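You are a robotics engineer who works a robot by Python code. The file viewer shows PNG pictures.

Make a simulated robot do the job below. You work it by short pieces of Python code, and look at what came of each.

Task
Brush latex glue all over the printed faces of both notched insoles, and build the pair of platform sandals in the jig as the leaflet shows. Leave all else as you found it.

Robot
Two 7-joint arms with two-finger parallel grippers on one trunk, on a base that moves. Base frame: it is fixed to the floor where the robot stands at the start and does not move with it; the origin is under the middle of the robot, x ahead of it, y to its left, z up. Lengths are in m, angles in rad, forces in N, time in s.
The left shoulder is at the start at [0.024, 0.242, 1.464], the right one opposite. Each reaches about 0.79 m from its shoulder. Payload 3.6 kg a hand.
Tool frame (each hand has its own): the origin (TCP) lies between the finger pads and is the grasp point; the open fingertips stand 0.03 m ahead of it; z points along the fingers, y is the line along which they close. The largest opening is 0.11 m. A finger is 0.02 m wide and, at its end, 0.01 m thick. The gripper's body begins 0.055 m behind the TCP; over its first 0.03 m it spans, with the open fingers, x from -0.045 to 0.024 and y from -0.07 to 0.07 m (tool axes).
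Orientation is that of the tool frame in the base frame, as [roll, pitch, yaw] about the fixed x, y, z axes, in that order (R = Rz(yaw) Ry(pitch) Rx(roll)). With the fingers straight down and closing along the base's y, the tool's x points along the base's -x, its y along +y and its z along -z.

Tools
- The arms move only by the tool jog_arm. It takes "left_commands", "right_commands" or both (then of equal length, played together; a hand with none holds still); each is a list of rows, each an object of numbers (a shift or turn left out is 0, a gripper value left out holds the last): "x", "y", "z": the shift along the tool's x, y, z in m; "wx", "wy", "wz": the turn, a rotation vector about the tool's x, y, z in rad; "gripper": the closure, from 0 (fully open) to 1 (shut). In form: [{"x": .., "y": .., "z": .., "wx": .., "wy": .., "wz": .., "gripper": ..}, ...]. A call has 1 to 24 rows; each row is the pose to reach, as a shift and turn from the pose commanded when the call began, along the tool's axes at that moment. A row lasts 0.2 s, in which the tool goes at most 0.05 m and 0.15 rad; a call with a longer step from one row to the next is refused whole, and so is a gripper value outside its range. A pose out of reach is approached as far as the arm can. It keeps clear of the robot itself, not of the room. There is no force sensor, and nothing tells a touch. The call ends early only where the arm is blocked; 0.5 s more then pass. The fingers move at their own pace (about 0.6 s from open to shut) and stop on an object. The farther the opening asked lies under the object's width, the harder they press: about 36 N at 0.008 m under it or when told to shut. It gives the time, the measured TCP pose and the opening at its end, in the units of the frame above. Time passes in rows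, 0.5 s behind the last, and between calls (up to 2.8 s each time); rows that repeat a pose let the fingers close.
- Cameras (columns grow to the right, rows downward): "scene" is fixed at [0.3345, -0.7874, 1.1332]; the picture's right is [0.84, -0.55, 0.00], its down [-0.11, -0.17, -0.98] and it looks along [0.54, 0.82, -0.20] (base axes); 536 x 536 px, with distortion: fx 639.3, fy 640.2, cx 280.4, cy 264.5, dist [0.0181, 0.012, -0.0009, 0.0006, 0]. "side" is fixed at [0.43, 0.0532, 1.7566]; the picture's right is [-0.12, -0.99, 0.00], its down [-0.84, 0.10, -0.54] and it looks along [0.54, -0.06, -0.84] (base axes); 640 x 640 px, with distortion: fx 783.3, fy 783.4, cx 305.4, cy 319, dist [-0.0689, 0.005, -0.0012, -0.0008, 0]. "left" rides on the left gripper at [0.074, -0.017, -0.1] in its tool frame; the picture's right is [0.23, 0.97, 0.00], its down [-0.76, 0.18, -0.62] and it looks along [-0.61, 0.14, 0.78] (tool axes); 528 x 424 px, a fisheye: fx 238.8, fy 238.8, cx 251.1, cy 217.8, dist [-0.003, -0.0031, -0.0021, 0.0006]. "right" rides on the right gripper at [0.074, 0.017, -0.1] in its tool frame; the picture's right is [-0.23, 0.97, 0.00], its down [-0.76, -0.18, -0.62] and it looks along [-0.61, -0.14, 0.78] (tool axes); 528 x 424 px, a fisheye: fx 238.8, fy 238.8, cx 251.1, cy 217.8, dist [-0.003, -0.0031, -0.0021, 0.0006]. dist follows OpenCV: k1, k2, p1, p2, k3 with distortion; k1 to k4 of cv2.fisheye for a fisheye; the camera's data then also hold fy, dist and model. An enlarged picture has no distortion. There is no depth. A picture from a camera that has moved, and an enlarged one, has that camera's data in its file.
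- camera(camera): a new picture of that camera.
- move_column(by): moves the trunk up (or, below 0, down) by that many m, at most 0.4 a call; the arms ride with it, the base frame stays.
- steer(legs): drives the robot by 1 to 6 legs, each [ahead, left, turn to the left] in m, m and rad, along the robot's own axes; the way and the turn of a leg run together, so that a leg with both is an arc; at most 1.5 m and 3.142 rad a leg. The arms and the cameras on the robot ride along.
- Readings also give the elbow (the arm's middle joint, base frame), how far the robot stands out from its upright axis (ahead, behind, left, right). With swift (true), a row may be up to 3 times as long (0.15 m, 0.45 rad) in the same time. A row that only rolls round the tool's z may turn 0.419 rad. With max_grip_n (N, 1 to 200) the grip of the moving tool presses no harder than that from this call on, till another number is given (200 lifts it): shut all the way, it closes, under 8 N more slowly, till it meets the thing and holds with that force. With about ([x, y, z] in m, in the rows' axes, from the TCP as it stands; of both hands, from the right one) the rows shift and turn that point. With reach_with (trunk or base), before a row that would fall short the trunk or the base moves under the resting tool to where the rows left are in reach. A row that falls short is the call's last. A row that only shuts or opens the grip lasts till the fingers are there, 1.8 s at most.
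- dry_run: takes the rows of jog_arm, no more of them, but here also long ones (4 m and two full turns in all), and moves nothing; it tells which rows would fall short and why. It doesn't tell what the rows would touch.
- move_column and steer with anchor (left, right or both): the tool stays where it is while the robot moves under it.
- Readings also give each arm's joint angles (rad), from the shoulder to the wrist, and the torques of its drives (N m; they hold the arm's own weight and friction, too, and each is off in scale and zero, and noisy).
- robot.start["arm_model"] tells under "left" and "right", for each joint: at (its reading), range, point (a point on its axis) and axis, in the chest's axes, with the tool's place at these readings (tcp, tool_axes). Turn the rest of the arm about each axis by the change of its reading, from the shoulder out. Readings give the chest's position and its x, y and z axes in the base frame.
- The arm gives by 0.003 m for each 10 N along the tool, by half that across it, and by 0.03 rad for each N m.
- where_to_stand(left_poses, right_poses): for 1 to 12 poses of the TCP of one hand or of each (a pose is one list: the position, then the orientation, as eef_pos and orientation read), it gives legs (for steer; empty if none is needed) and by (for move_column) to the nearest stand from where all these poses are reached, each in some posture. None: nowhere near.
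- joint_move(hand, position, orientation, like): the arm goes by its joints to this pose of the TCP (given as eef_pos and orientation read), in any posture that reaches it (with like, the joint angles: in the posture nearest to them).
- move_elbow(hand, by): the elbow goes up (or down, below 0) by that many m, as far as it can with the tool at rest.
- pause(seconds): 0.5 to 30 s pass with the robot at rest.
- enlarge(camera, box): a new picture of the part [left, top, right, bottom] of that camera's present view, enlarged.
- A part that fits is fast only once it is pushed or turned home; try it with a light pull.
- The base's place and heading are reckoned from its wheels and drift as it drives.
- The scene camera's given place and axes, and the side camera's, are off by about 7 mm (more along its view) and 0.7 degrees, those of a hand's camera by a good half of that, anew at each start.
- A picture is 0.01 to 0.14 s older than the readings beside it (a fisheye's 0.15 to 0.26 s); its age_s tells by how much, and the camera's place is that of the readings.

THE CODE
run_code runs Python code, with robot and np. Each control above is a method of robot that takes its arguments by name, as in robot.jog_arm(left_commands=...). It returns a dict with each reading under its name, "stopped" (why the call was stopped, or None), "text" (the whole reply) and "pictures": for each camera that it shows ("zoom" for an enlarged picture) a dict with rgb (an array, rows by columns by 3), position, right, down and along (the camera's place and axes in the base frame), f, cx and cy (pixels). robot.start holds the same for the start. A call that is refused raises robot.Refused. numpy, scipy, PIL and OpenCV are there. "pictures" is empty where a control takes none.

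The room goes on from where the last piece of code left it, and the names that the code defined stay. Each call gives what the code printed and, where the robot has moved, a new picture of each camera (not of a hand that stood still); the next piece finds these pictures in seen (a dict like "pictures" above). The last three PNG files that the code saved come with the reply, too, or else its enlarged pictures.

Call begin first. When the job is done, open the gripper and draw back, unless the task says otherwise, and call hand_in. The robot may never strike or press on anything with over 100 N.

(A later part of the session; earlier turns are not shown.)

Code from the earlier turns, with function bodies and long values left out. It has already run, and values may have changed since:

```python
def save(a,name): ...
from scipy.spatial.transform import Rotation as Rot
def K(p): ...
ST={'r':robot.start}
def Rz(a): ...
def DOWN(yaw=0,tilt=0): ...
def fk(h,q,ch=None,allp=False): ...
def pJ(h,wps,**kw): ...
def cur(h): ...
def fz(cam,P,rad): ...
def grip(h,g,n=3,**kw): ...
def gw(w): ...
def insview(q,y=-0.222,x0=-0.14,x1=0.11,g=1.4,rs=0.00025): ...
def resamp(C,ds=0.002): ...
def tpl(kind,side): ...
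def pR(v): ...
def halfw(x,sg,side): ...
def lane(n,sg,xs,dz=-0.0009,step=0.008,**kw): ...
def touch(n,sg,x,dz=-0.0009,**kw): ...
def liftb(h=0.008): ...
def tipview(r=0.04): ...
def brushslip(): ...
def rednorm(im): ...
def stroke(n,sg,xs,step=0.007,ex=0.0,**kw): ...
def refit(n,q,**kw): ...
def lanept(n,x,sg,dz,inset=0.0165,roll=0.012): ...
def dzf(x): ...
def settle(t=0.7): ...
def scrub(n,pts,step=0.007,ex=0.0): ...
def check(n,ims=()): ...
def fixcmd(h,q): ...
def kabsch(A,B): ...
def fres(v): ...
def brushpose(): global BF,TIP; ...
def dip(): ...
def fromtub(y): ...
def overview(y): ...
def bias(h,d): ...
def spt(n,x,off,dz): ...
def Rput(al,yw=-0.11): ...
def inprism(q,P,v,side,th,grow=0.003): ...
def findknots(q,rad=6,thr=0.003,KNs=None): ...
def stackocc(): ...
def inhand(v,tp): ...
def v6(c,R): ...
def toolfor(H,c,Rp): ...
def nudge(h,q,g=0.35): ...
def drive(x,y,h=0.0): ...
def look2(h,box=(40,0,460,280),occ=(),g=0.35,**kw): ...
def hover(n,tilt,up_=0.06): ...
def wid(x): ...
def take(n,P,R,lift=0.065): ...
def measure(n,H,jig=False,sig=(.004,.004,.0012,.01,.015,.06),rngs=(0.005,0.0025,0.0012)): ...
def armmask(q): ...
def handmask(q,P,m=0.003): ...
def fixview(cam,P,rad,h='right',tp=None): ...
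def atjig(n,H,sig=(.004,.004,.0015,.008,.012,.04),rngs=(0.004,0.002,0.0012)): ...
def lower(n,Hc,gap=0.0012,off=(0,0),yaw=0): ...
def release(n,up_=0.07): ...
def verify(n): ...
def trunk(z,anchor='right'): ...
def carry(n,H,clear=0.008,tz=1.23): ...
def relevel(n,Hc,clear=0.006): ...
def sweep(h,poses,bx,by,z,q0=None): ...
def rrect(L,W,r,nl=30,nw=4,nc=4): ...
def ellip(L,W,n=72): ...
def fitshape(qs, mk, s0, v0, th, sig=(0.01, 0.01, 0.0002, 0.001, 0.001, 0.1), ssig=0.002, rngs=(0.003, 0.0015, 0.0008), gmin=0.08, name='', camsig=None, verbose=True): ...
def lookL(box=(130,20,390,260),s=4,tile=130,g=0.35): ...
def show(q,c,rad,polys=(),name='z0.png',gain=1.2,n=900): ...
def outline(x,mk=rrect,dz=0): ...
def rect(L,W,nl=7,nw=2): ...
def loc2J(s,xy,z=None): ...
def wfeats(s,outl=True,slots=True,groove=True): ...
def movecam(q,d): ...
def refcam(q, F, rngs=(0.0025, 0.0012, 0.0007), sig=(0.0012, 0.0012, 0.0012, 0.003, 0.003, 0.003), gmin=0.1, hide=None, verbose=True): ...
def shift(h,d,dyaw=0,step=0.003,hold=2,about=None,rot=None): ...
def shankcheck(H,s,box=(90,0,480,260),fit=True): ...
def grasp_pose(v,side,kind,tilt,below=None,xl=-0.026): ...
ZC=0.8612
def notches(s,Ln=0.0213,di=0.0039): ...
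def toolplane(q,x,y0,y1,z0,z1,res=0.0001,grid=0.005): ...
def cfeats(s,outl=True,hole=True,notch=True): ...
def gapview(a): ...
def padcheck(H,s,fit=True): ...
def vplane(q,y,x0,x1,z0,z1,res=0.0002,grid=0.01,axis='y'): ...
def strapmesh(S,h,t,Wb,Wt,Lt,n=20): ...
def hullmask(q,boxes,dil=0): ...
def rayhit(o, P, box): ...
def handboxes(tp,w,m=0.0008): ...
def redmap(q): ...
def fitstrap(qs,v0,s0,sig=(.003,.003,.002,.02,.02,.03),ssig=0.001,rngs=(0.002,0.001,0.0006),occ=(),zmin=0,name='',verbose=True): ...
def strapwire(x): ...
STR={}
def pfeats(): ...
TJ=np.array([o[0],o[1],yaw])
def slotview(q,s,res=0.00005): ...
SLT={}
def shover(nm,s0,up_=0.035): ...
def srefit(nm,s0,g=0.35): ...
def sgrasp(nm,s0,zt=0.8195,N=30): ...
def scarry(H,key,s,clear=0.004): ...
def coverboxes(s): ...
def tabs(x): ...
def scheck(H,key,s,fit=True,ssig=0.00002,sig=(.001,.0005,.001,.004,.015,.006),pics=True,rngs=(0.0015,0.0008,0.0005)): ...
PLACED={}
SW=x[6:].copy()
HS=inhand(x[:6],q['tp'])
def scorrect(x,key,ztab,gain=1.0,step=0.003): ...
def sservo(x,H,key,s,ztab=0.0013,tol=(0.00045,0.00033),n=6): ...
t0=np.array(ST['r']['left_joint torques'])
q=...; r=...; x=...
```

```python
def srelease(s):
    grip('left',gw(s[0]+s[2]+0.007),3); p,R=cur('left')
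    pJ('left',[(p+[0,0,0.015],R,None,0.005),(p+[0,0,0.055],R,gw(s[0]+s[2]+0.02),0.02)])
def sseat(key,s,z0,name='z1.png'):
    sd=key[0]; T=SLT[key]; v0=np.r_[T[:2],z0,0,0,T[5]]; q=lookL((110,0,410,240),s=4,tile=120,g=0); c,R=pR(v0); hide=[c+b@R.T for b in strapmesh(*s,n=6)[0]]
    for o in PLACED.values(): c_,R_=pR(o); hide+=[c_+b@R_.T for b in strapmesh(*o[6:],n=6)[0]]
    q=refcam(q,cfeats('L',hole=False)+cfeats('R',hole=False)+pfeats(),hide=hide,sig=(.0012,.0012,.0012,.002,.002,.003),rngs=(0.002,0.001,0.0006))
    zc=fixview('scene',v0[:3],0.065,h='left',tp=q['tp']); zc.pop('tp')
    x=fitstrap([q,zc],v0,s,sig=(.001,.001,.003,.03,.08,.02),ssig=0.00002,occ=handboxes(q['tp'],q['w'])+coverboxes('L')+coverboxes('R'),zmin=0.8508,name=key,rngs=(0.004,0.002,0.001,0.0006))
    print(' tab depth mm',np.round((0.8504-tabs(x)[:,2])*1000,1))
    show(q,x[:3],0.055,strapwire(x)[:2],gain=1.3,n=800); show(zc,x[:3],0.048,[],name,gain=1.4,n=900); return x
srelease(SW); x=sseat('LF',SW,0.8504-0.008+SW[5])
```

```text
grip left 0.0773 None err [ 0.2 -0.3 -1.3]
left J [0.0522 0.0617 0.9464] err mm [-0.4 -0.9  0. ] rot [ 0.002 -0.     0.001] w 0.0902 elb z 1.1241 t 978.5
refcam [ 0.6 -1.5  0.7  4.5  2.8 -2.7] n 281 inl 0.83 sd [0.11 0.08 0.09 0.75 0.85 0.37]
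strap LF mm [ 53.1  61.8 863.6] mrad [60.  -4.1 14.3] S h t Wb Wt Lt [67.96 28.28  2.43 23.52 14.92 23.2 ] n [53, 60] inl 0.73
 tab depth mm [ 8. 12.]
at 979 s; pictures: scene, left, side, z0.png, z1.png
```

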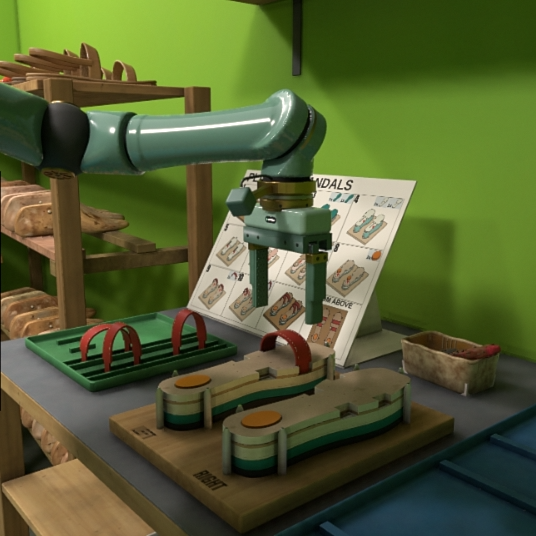

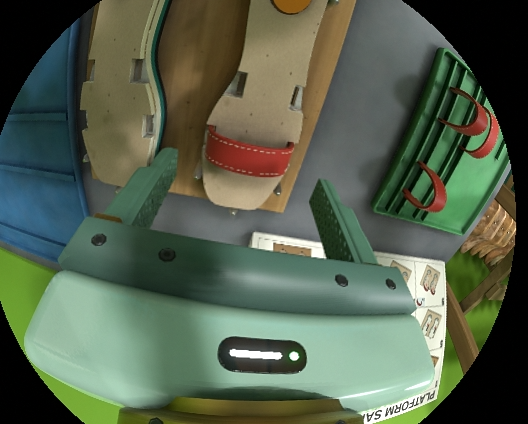

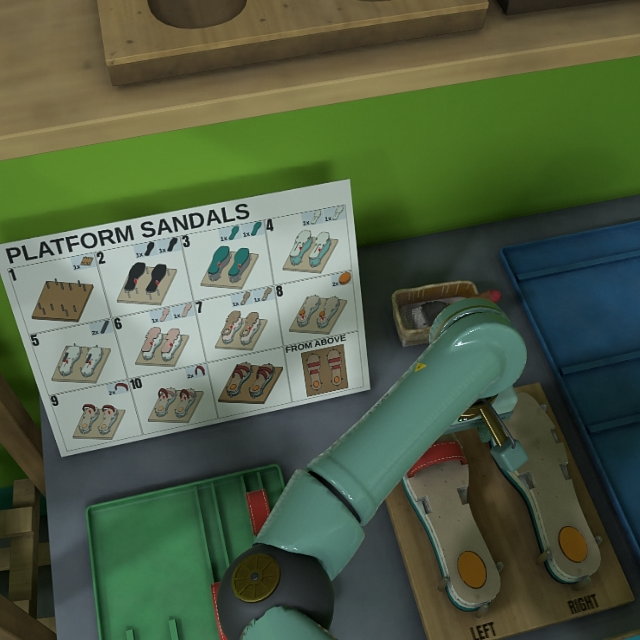

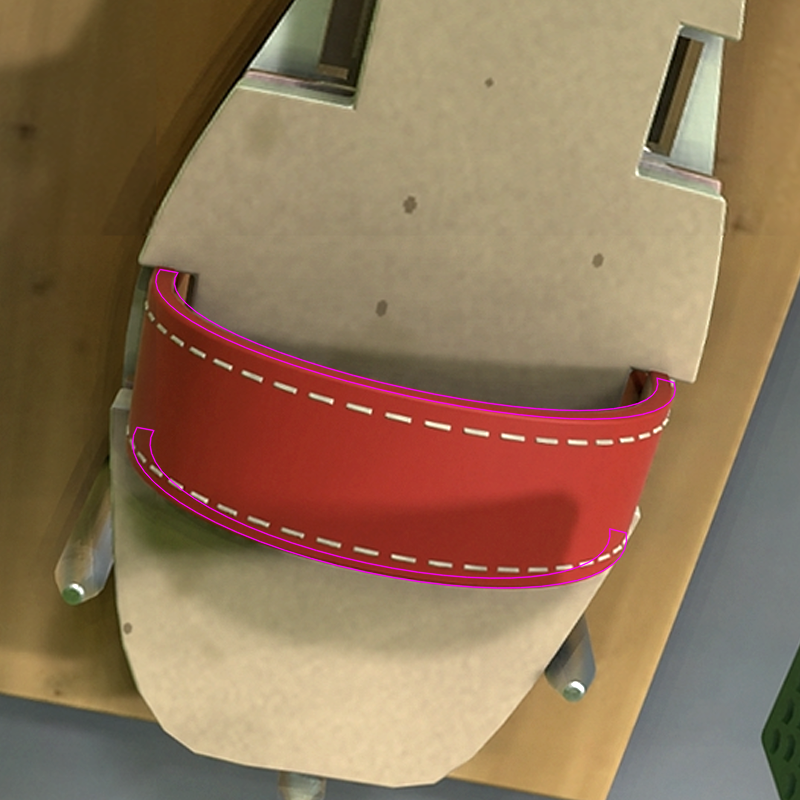

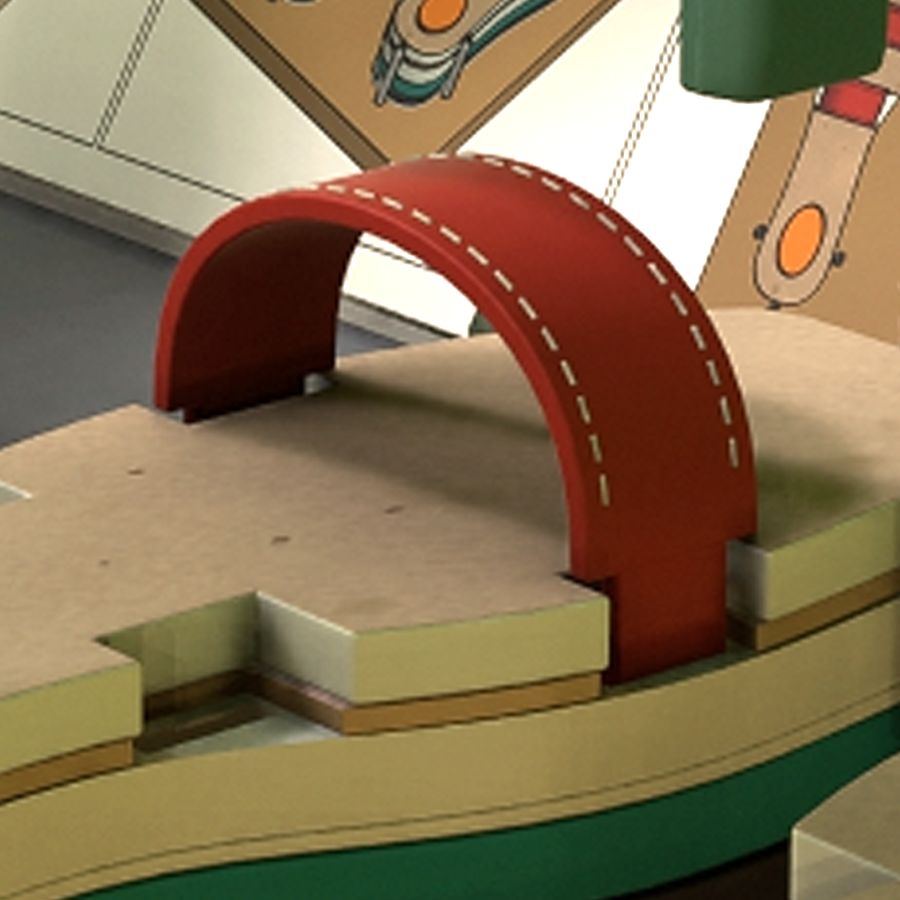

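```python
def press(P,depth=0.0035,yaw=0,up_=0.02):
    R=DOWN(yaw,0); P=np.array(P)+[0,0,0.0303]; p,_=cur('left')
    assert pJ('left',[((P[0],P[1],max(p[2],P[2]+up_)),R,gw(0.004),0.03),(P+[0,0,0.004],R,None,0.008)],hold=3)['ok']; t0=np.array(ST['r']['left_joint torques'])
    r=pJ('left',[(P-[0,0,depth],R,None,0.0015)],hold=3); dt=np.array(r['left_joint torques'])-t0
    qj=np.array(r['left_joint angles']); Jm=np.array([(fk('left',qj+np.eye(7)[i]*1e-4)[0]-fk('left',qj)[0])/1e-4 for i in range(7)])
    print(' force N',np.round(np.linalg.lstsq(Jm,dt,rcond=None)[0]@Rz(TJ[2]),1))
    pJ('left',[(P+[0,0,0.004],R,None,0.003),(P+[0,0,up_],R,None,0.01)])
T=SLT['LF']; b4=fz('scene',np.r_[T[:2],0.868],0.05)
press([T[0],T[1],0.8932])
af=fz('scene',np.r_[T[:2],0.868],0.05)
d=np.abs(b4['rgb'].astype(float)-af['rgb']).mean(2); save(np.hstack([b4['rgb'],af['rgb'],np.dstack([np.clip(d*4,0,255)]*3)]),'z0.png')
```

```text
left J [0.0504 0.0615 0.9272] err mm [-1.9  0.1 -0.3] rot [-0.001  0.006  0.002] w 0.0211 elb z 1.1148 t 981.0
left J [0.0512 0.0612 0.9241] err mm [-1.2 -0.2  4.1] rot [ 0.005 -0.001  0.002] w 0.0052 elb z 1.1124 t 982.8
 force N [-3.2 -0.7 -7.7]
left J [0.0525 0.0603 0.9427] err mm [ 0.1 -1.2 -0.8] rot [0.005 0.003 0.   ] w 0.0046 elb z 1.1247 t 984.2
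at 984 s; pictures: scene, left, side, z0.png
```

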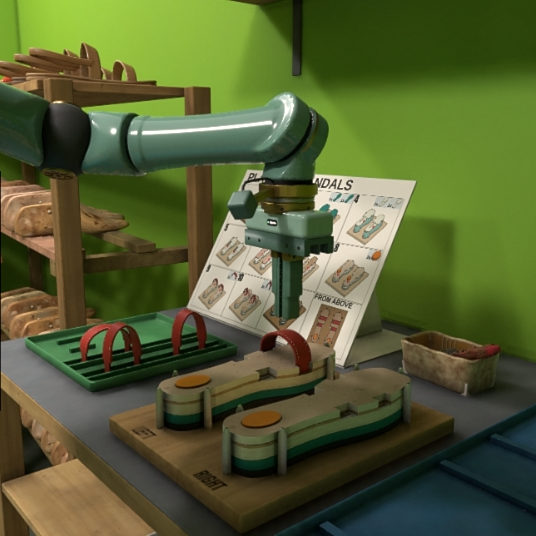

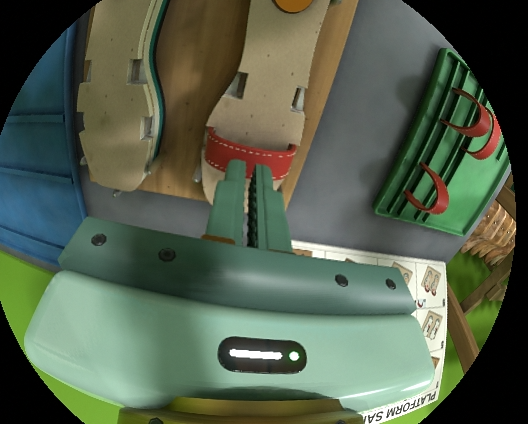

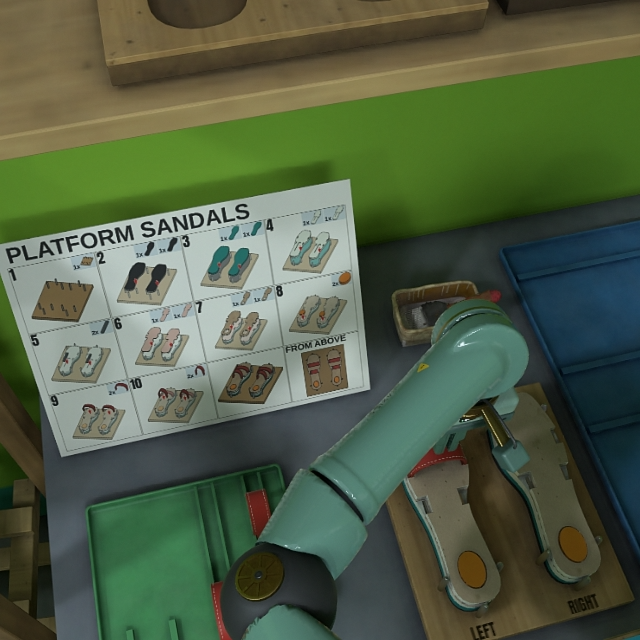

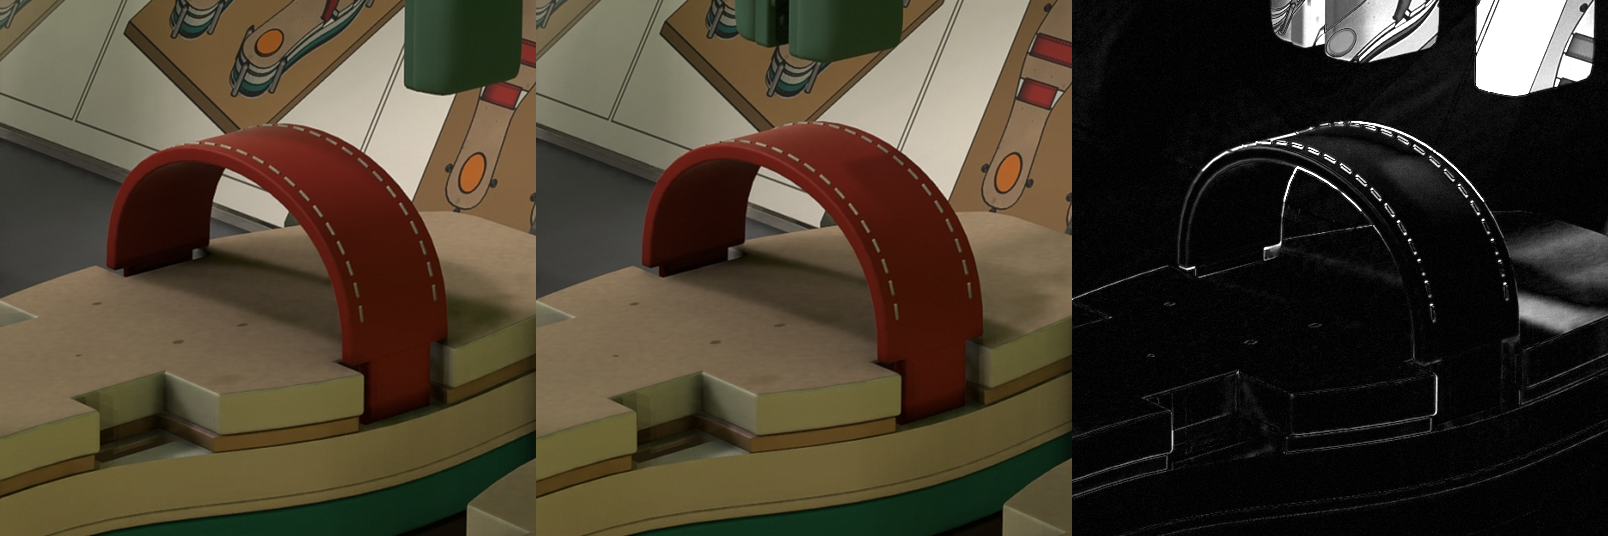

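```python
def pulltest(key,s,N=3,lift=0.003):
    T=SLT[key]; R=DOWN(T[5],0); P=np.r_[T[:2],ZC+0.0025+0.03]; wd=s[0]+s[2]+0.010; p,_=cur('left')
    pJ('left',[((P[0],P[1],max(p[2],ZC+s[1]+0.05)),R,gw(wd))],hold=3)
    assert abs(ST['r']['left_gripper_width']-wd)<0.004
    pJ('left',[(P+[0,0,0.008],R,None,0.012),(P,R,None,0.004)],hold=2)
    c=np.r_[T[0]-0.02,T[1],0.86]; grip('left',1.0,8,max_grip_n=N); b4=fz('scene',c,0.075)
    pJ('left',[(P+[0,0,lift],R,None,0.001)],hold=2); af=fz('scene',c,0.075)
    pJ('left',[(P,R,None,0.001)],hold=2); grip('left',gw(wd),4,max_grip_n=30)
    pJ('left',[(P+[0,0,0.015],R,None,0.005),(P+[0,0,0.06],R,None,0.02)])
    d=np.abs(b4['rgb'].astype(float)-af['rgb']).mean(2); save(np.hstack([b4['rgb'],af['rgb'],np.dstack([np.clip(d*4,0,255)]*3)]),'z0.png'); return b4,af
b4,af=pulltest('LF',SW)
```

```text
left J [0.0515 0.0613 0.9424] err mm [-0.8 -0.2 -1.1] rot [0.002 0.    0.   ] w 0.0808 elb z 1.1248 t 985.6
left J [0.0509 0.0613 0.8922] err mm [-1.4 -0.2 -1.5] rot [0.002 0.    0.   ] w 0.0808 elb z 1.0944 t 987.3
grip left 0.0702 None err [-1.1 -1.7  0. ]
left J [0.0512 0.0614 0.896 ] err mm [-1.1 -0.  -0.7] rot [0.004 0.    0.   ] w 0.0702 elb z 1.1002 t 991.0
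left J [0.0514 0.0619 0.8936] err mm [-1.   0.5 -0.1] rot [ 0.005  0.003 -0.001] w 0.0702 elb z 1.0963 t 992.1
grip left 0.0804 None err [ 0.1  0.6 -1.7]
left J [0.0526 0.0618 0.9537] err mm [0.2 0.3 0. ] rot [ 0.003  0.001 -0.001] w 0.0804 elb z 1.1293 t 994.9
at 995 s; pictures: scene, left, side, z0.png
```

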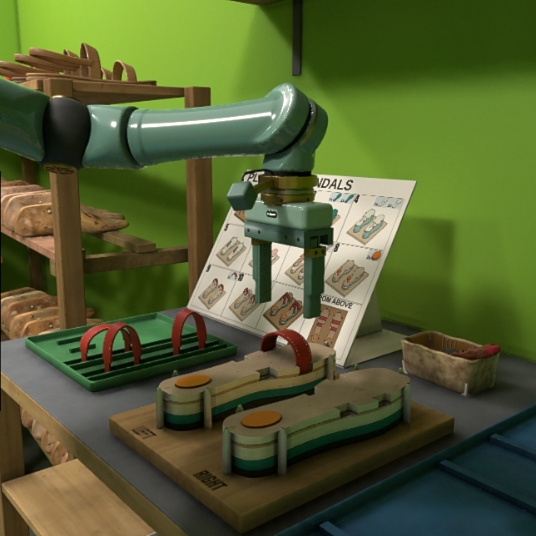

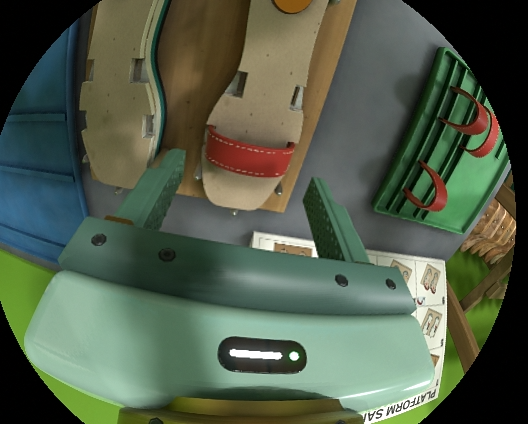

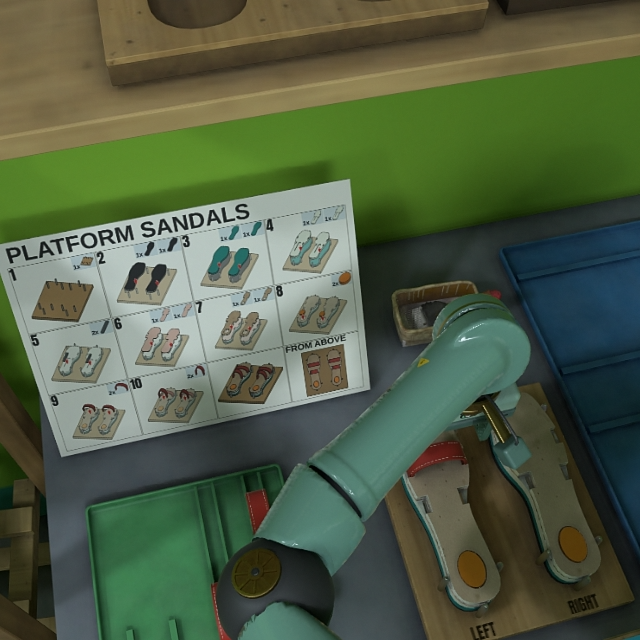

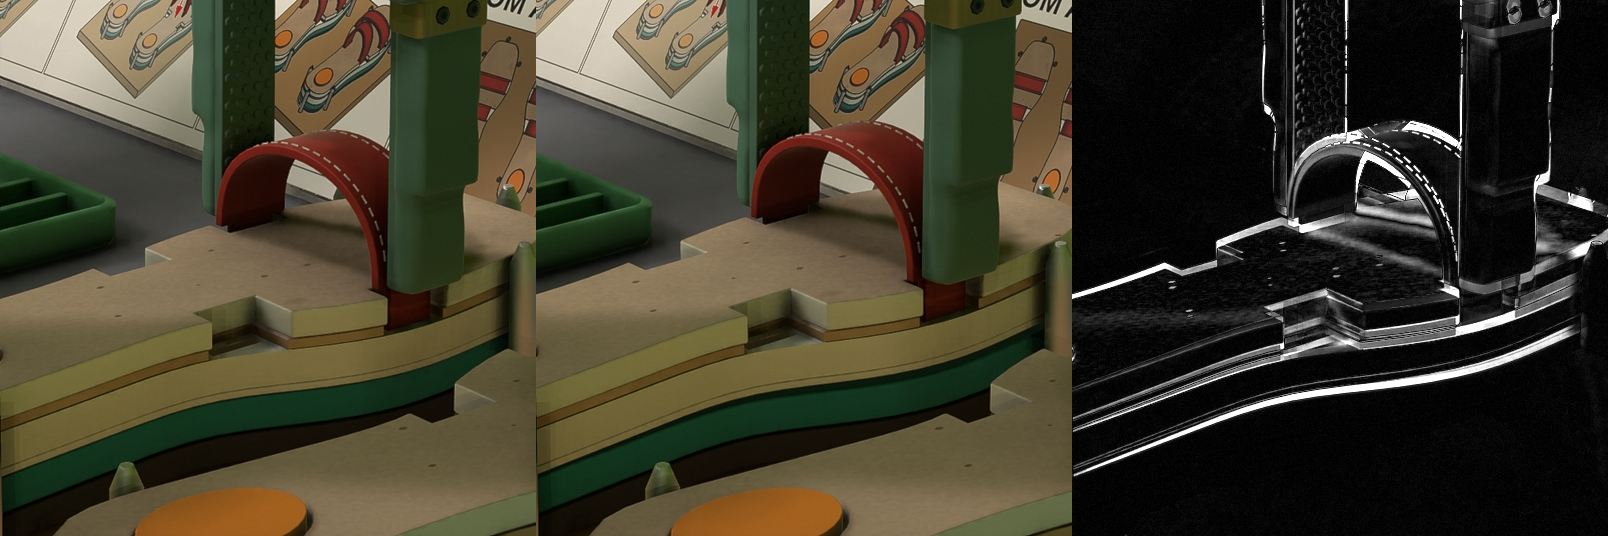

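```python
PLACED['LF']=np.r_[SLT['LF'][:2],0.8638,0,0,SLT['LF'][5],SW]
SW0=np.array([0.0679,0.0283,0.00243,0.0236,0.015,0.0232])
def srefit(nm,s0,g=0.35):
    q=lookL((130,60,400,260),s=4,tile=135,g=g); a=STR[nm]
    a=fitstrap([q],np.r_[a[:2],0.8030+s0[5],0,0,a[5]],s0,sig=(.003,.003,.0007,.003,.01,.02),ssig=0.0002,rngs=(0.003,0.0015,0.0008),occ=handboxes(q['tp'],q['w']),zmin=0.815,name=nm); STR[nm]=a
    print('in tool mm',np.round(inhand(a[:6],q['tp'])[0]*1000,1)); show(q,a[:3],0.06,strapwire(a),n=700); return a,q
STR['WN'][0]-=0.0015
a,q=shover('WN',SW0)
```

```text
left J [-0.0543  0.3435  0.8838] err mm [ 0.4 -0.3 -0.2] rot [-0.001 -0.001  0.001] w 0.0865 elb z 1.108 t 999.0
[0.737, 1.094, -0.876, 1.85, 1.719, -1.812, -0.377] [-0.3008  0.4868  1.108 ]
strap WN mm [-56.1 343.5 826.8] mrad [   -4.     -2.4 -1570.1] S h t Wb Wt Lt [68.08 28.08  2.49 23.67 15.   23.2 ] n [50] inl 0.86
in tool mm [-0.1 -1.4 56.4]
at 1000 s; pictures: scene, left, side, z0.png
```

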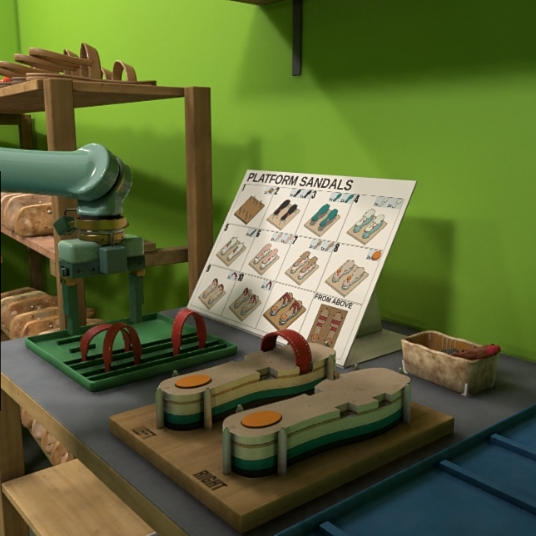

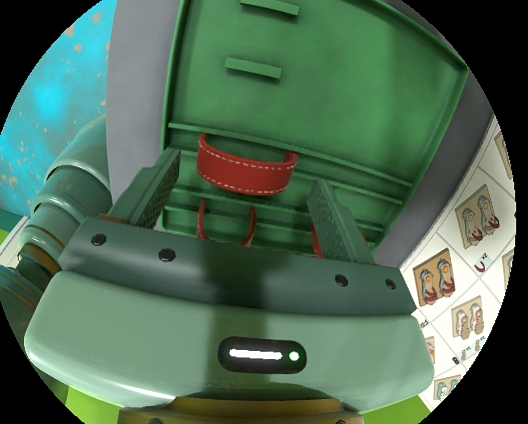

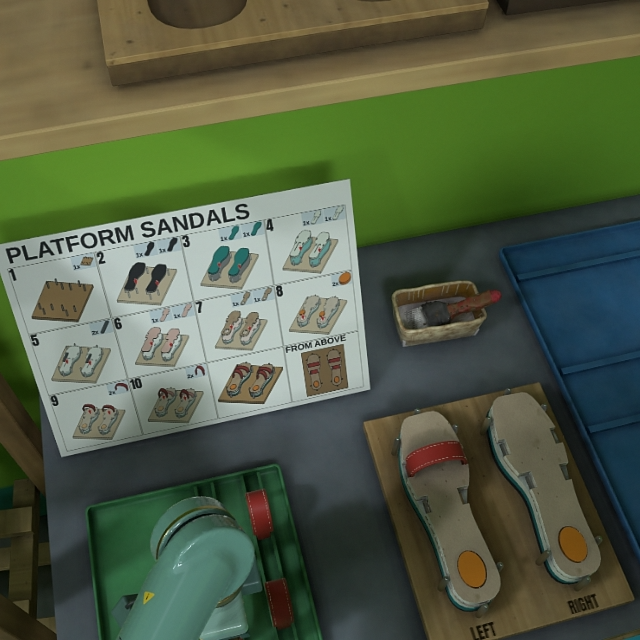

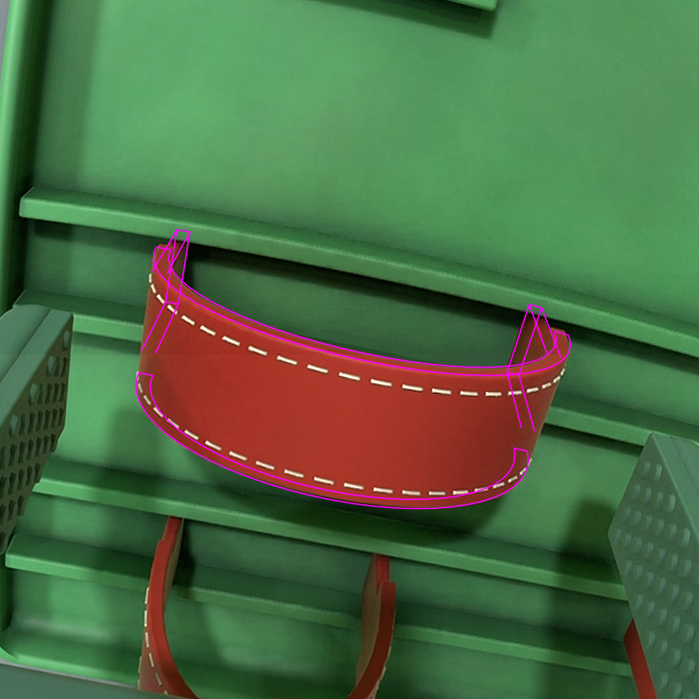

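```python
H=sgrasp('WN',SW0)
q=lookL((130,60,400,260),s=5,tile=110,g=0); v0=v6(q['tp'][0]+q['tp'][1]@H[0],q['tp'][1]@H[1])
x=fitstrap([q],v0,SW,sig=(.002,.002,.002,.004,.02,.006),ssig=0.00002,occ=handboxes(q['tp'],q['w']),name='held'); HS=inhand(x[:6],q['tp']); print(HS)
scarry(HS,'RF',SW); x,q=scheck(HS,'RF',SW)
```

```text
left J [-0.0571  0.3437  0.8488] err mm [-1.   0.2 -0.7] rot [-0.004 -0.    -0.008] w 0.0815 elb z 1.0889 t 1001.1
strap WN mm [-57.1 343.7 826.5] mrad [   -2.7     0.9 -1572.8] S h t Wb Wt Lt [68.1  28.03  2.46 23.48 15.   23.2 ] n [48] inl 0.62
in tool mm [-0.5  0.1 22.3]
offset [  0.1  -0.6 -22.3]
grip left 0.0705 None err [ 0.2  0.7 -0.5]
left J [-0.0571  0.3441  0.9199] err mm [-0.9  0.6  0.4] rot [-0.002 -0.    -0.008] w 0.0705 elb z 1.1184 t 1005.6
strap held mm [-57.1 343.  896.3] mrad [   -5.5    -0.2 -1571.1] S h t Wb Wt Lt [67.96 28.28  2.43 23.52 14.93 23.2 ] n [60] inl 0.7
(array([-0.0009,  0.    ,  0.0235]), array([[-1.    ,  0.0058,  0.0035],
       [ 0.0058,  1.    , -0.0007],
       [-0.0035, -0.0007, -1.    ]]))
left J [ 0.0501 -0.0618  0.9125] err mm [-0.2  0.3  0.6] rot [ 0.002  0.002 -0.001] w 0.0705 elb z 1.1247 t 1012.1
[1.325, -0.08, -1.388, 0.974, 1.754, -1.868, 1.611]
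refcam [-0.3 -0.1  0.8  2.9 -2.4  1.9] n 356 inl 0.84 sd [0.05 0.04 0.07 0.61 0.63 0.36]
strap RF mm [ 50.5 -62.3 888.5] mrad [ 1.6 -5.8 -2.9] S h t Wb Wt Lt [67.96 28.28  2.43 23.51 14.93 23.2 ] n [55, 75] inl 0.66
 tabs off slots mm [[-0.5, -0.14, 14.95], [-0.49, -0.14, 14.85]] rpy mrad [ 1.6 -5.8  0.2] tips over cover 21.0
at 1013 s; pictures: scene, left, side, z0.png, z1.png
```

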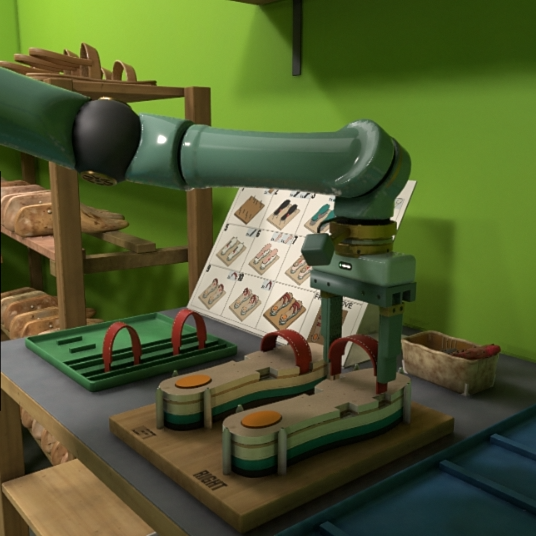

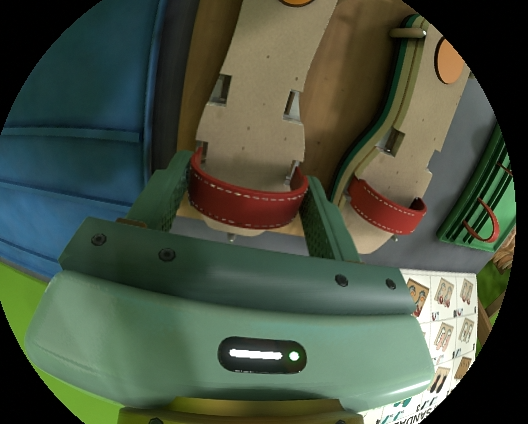

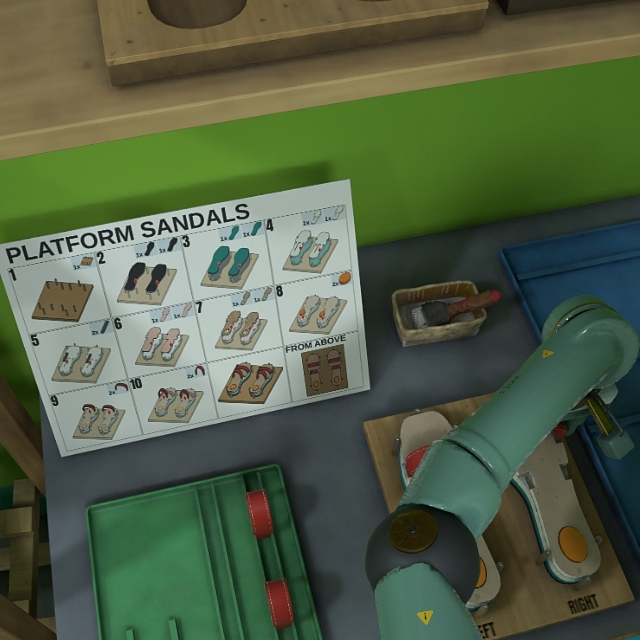

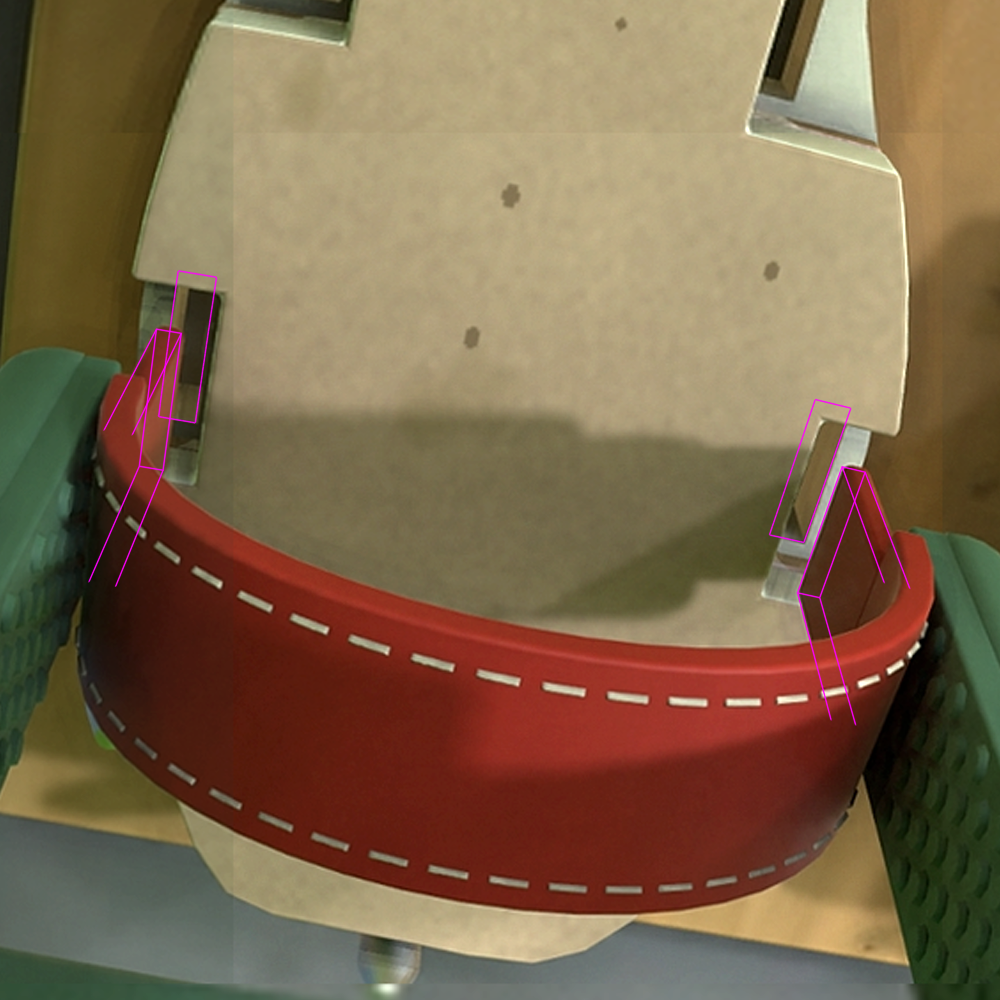

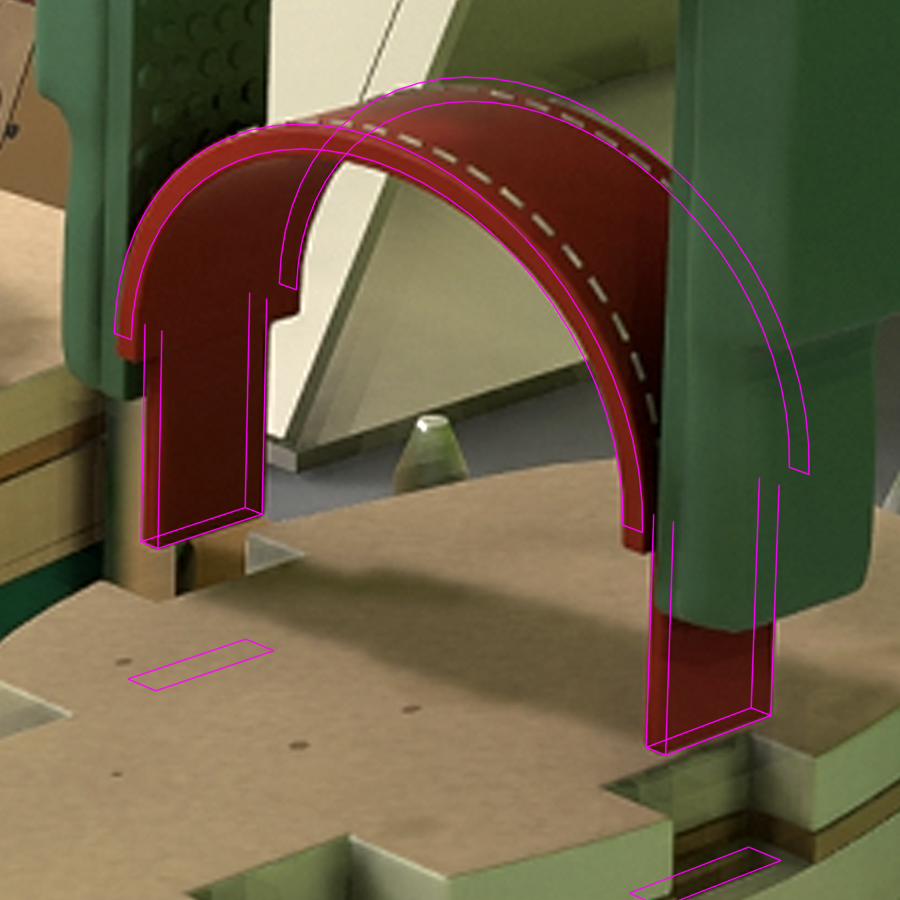

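```python
HS=inhand(x[:6],q['tp']); x[4]*=0.3
scorrect(x,'RF',0.002); x,q=scheck(HS,'RF',SW,fit=False); x=sservo(x,HS,'RF',SW)
def sinsert(H,key,s):
    t0=np.array(ST['r']['left_joint torques'])
    r=shift('left',[0,0,-0.0035],step=0.001); print(np.round(np.array(r['left_joint torques'])-t0,2)); x,q=scheck(H,key,s,fit=False)
    if tabs(x)[:,2].max()<0.8504-0.0012:
        r=shift('left',[0,0,-(q['tp'][0][2]-0.03-ZC-0.0012)],step=0.001); print(np.round(np.array(r['left_joint torques'])-t0,2)); x,q=scheck(H,key,s,fit=False); return x,True
    return x,False
x,ok=sinsert(HS,'RF',SW); print(ok)
```

```text
move mm [  0.59   0.14 -12.9 ] rot [0. 0. 0.]
left J [ 0.0503 -0.0622  0.8982] err mm [-0.6 -0.3 -0.8] rot [ 0.002  0.002 -0.001] w 0.0705 elb z 1.1134 t 1014.5
refcam [ 0.4  0.1  1.6  3.5 -2.2  1.1] n 272 inl 0.74 sd [0.06 0.04 0.09 0.66 0.68 0.43]
 tabs off slots mm [[0.17, -0.03, 2.36], [0.17, -0.03, 2.22]] rpy mrad [ 2.1 -4.5 -0.1] tips over cover 8.4
move mm [-0.12  0.02 -0.99] rot [0.  3.1 0. ]
left J [ 0.049  -0.0614  0.8978] err mm [-1.9  0.6 -0.2] rot [ 0.002 -0.001 -0.001] w 0.0705 elb z 1.1134 t 1016.0
refcam [ 0.9  0.2  1.   4.1 -1.9  0.8] n 271 inl 0.77 sd [0.06 0.04 0.09 0.66 0.68 0.4 ]
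 tabs off slots mm [[0.1, 0.08, 1.34], [0.08, 0.08, 1.19]] rpy mrad [ 2.2 -4.2 -0.3] tips over cover 7.4
left J [ 0.0491 -0.0627  0.8947] err mm [-1.9 -0.7  0.2] rot [ 0.002 -0.001 -0.001] w 0.0705 elb z 1.1157 t 1017.9
[-0.2   0.27 -0.07 -0.06  0.01  0.02  0.03]
refcam [ 0.4  0.3  0.8  3.6 -1.3  1.3] n 261 inl 0.76 sd [0.05 0.04 0.09 0.66 0.73 0.43]
 tabs off slots mm [[0.01, -0.02, -2.15], [-0.0, -0.02, -2.3]] rpy mrad [ 2.2 -4.3 -0.2] tips over cover 3.9
left J [ 0.0494 -0.0615  0.8916] err mm [-1.5  0.4 -0.2] rot [ 0.002 -0.001 -0.001] w 0.0705 elb z 1.111 t 1019.6
[-0.4   0.05 -0.06  0.37  0.08  0.05  0.02]
refcam [ 0.3 -0.1  1.2  0.8 -2.1  2.9] n 262 inl 0.73 sd [0.05 0.04 0.09 0.64 0.72 0.41]
 tabs off slots mm [[-0.18, -0.44, -4.48], [-0.07, -0.44, -4.44]] rpy mrad [-0.6 -4.9  1.6] tips over cover 1.7
True
at 1020 s; pictures: scene, left, side, z0.png, z1.png
```

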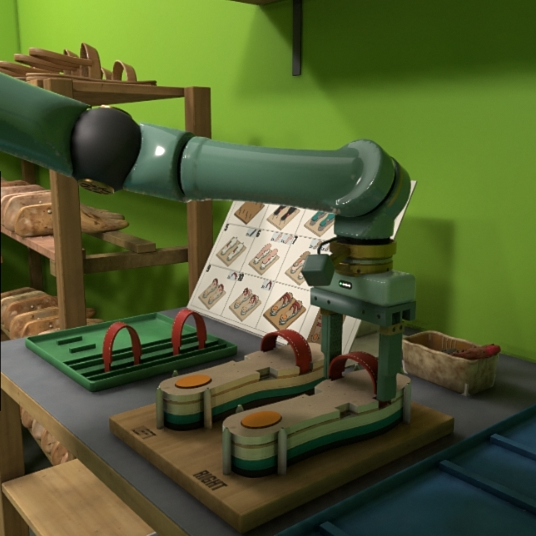

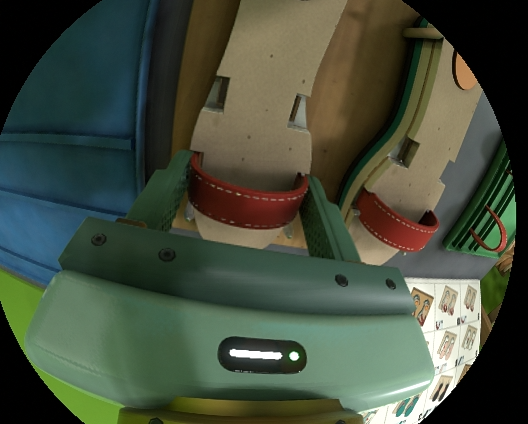

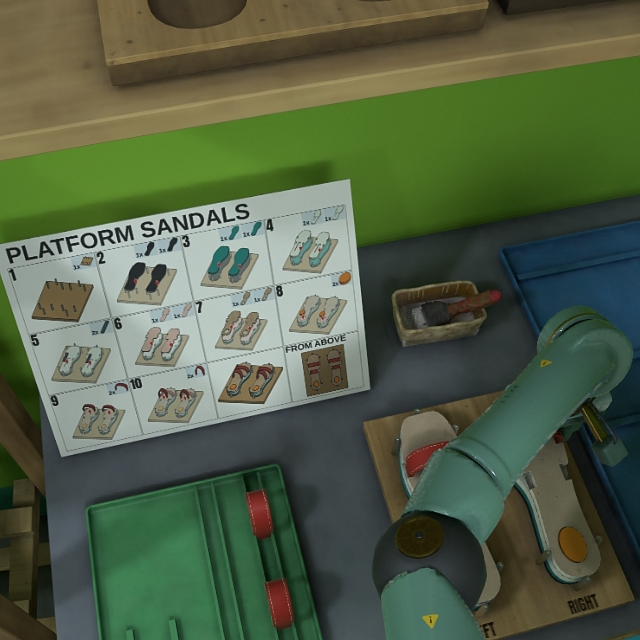

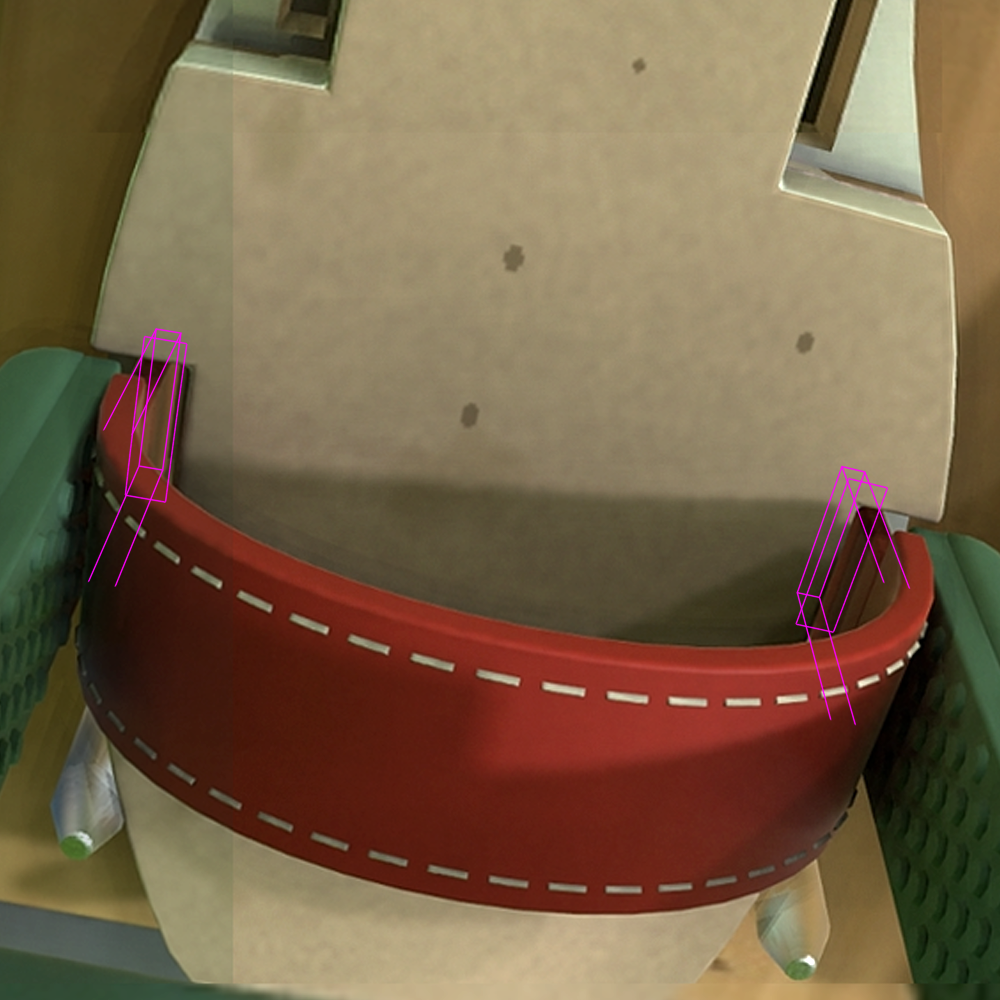

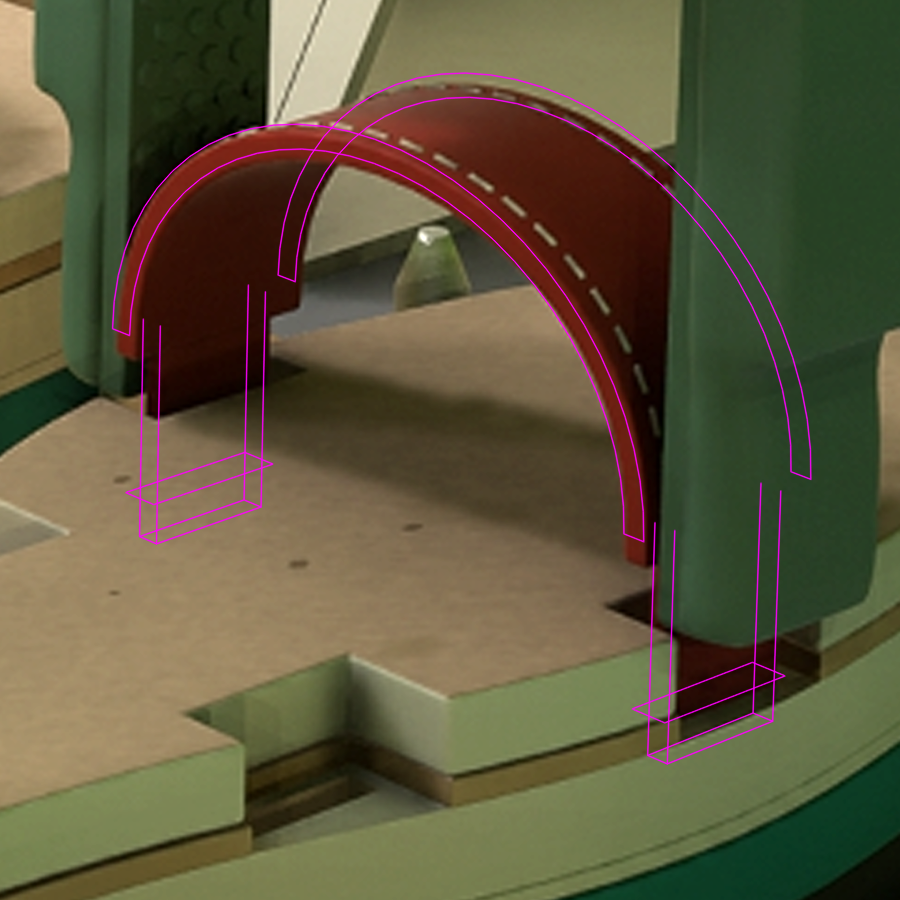

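```python
import inspect
srelease(SW)
c=np.r_[SLT['RF'][:2],0.865]
b4=fz('scene',c,0.06)
x=sseat('RF',SW,0.8638)
print(x)
```

```text
grip left 0.0771 None err [-1.8  0.9 -0.7]
left J [ 0.0497 -0.0624  0.9457] err mm [-1.2 -0.5 -1.1] rot [ 0.004 -0.003 -0.   ] w 0.09 elb z 1.1383 t 1022.7
refcam [ 0.4 -0.7  0.8  4.5 -2.4 -0.7] n 299 inl 0.88 sd [0.12 0.08 0.1  0.79 0.81 0.4 ]
strap RF mm [ 50.8 -63.3 864.1] mrad [ 58.6 -14.1   2.2] S h t Wb Wt Lt [67.96 28.28  2.43 23.51 14.92 23.2 ] n [53, 56] inl 0.73
 tab depth mm [ 7.4 11.4]
[ 0.0508 -0.0633  0.8641  0.0586 -0.0141  0.0022  0.068   0.0283  0.0024  0.0235  0.0149  0.0232]
at 1023 s; pictures: scene, left, side, z0.png, z1.png
```

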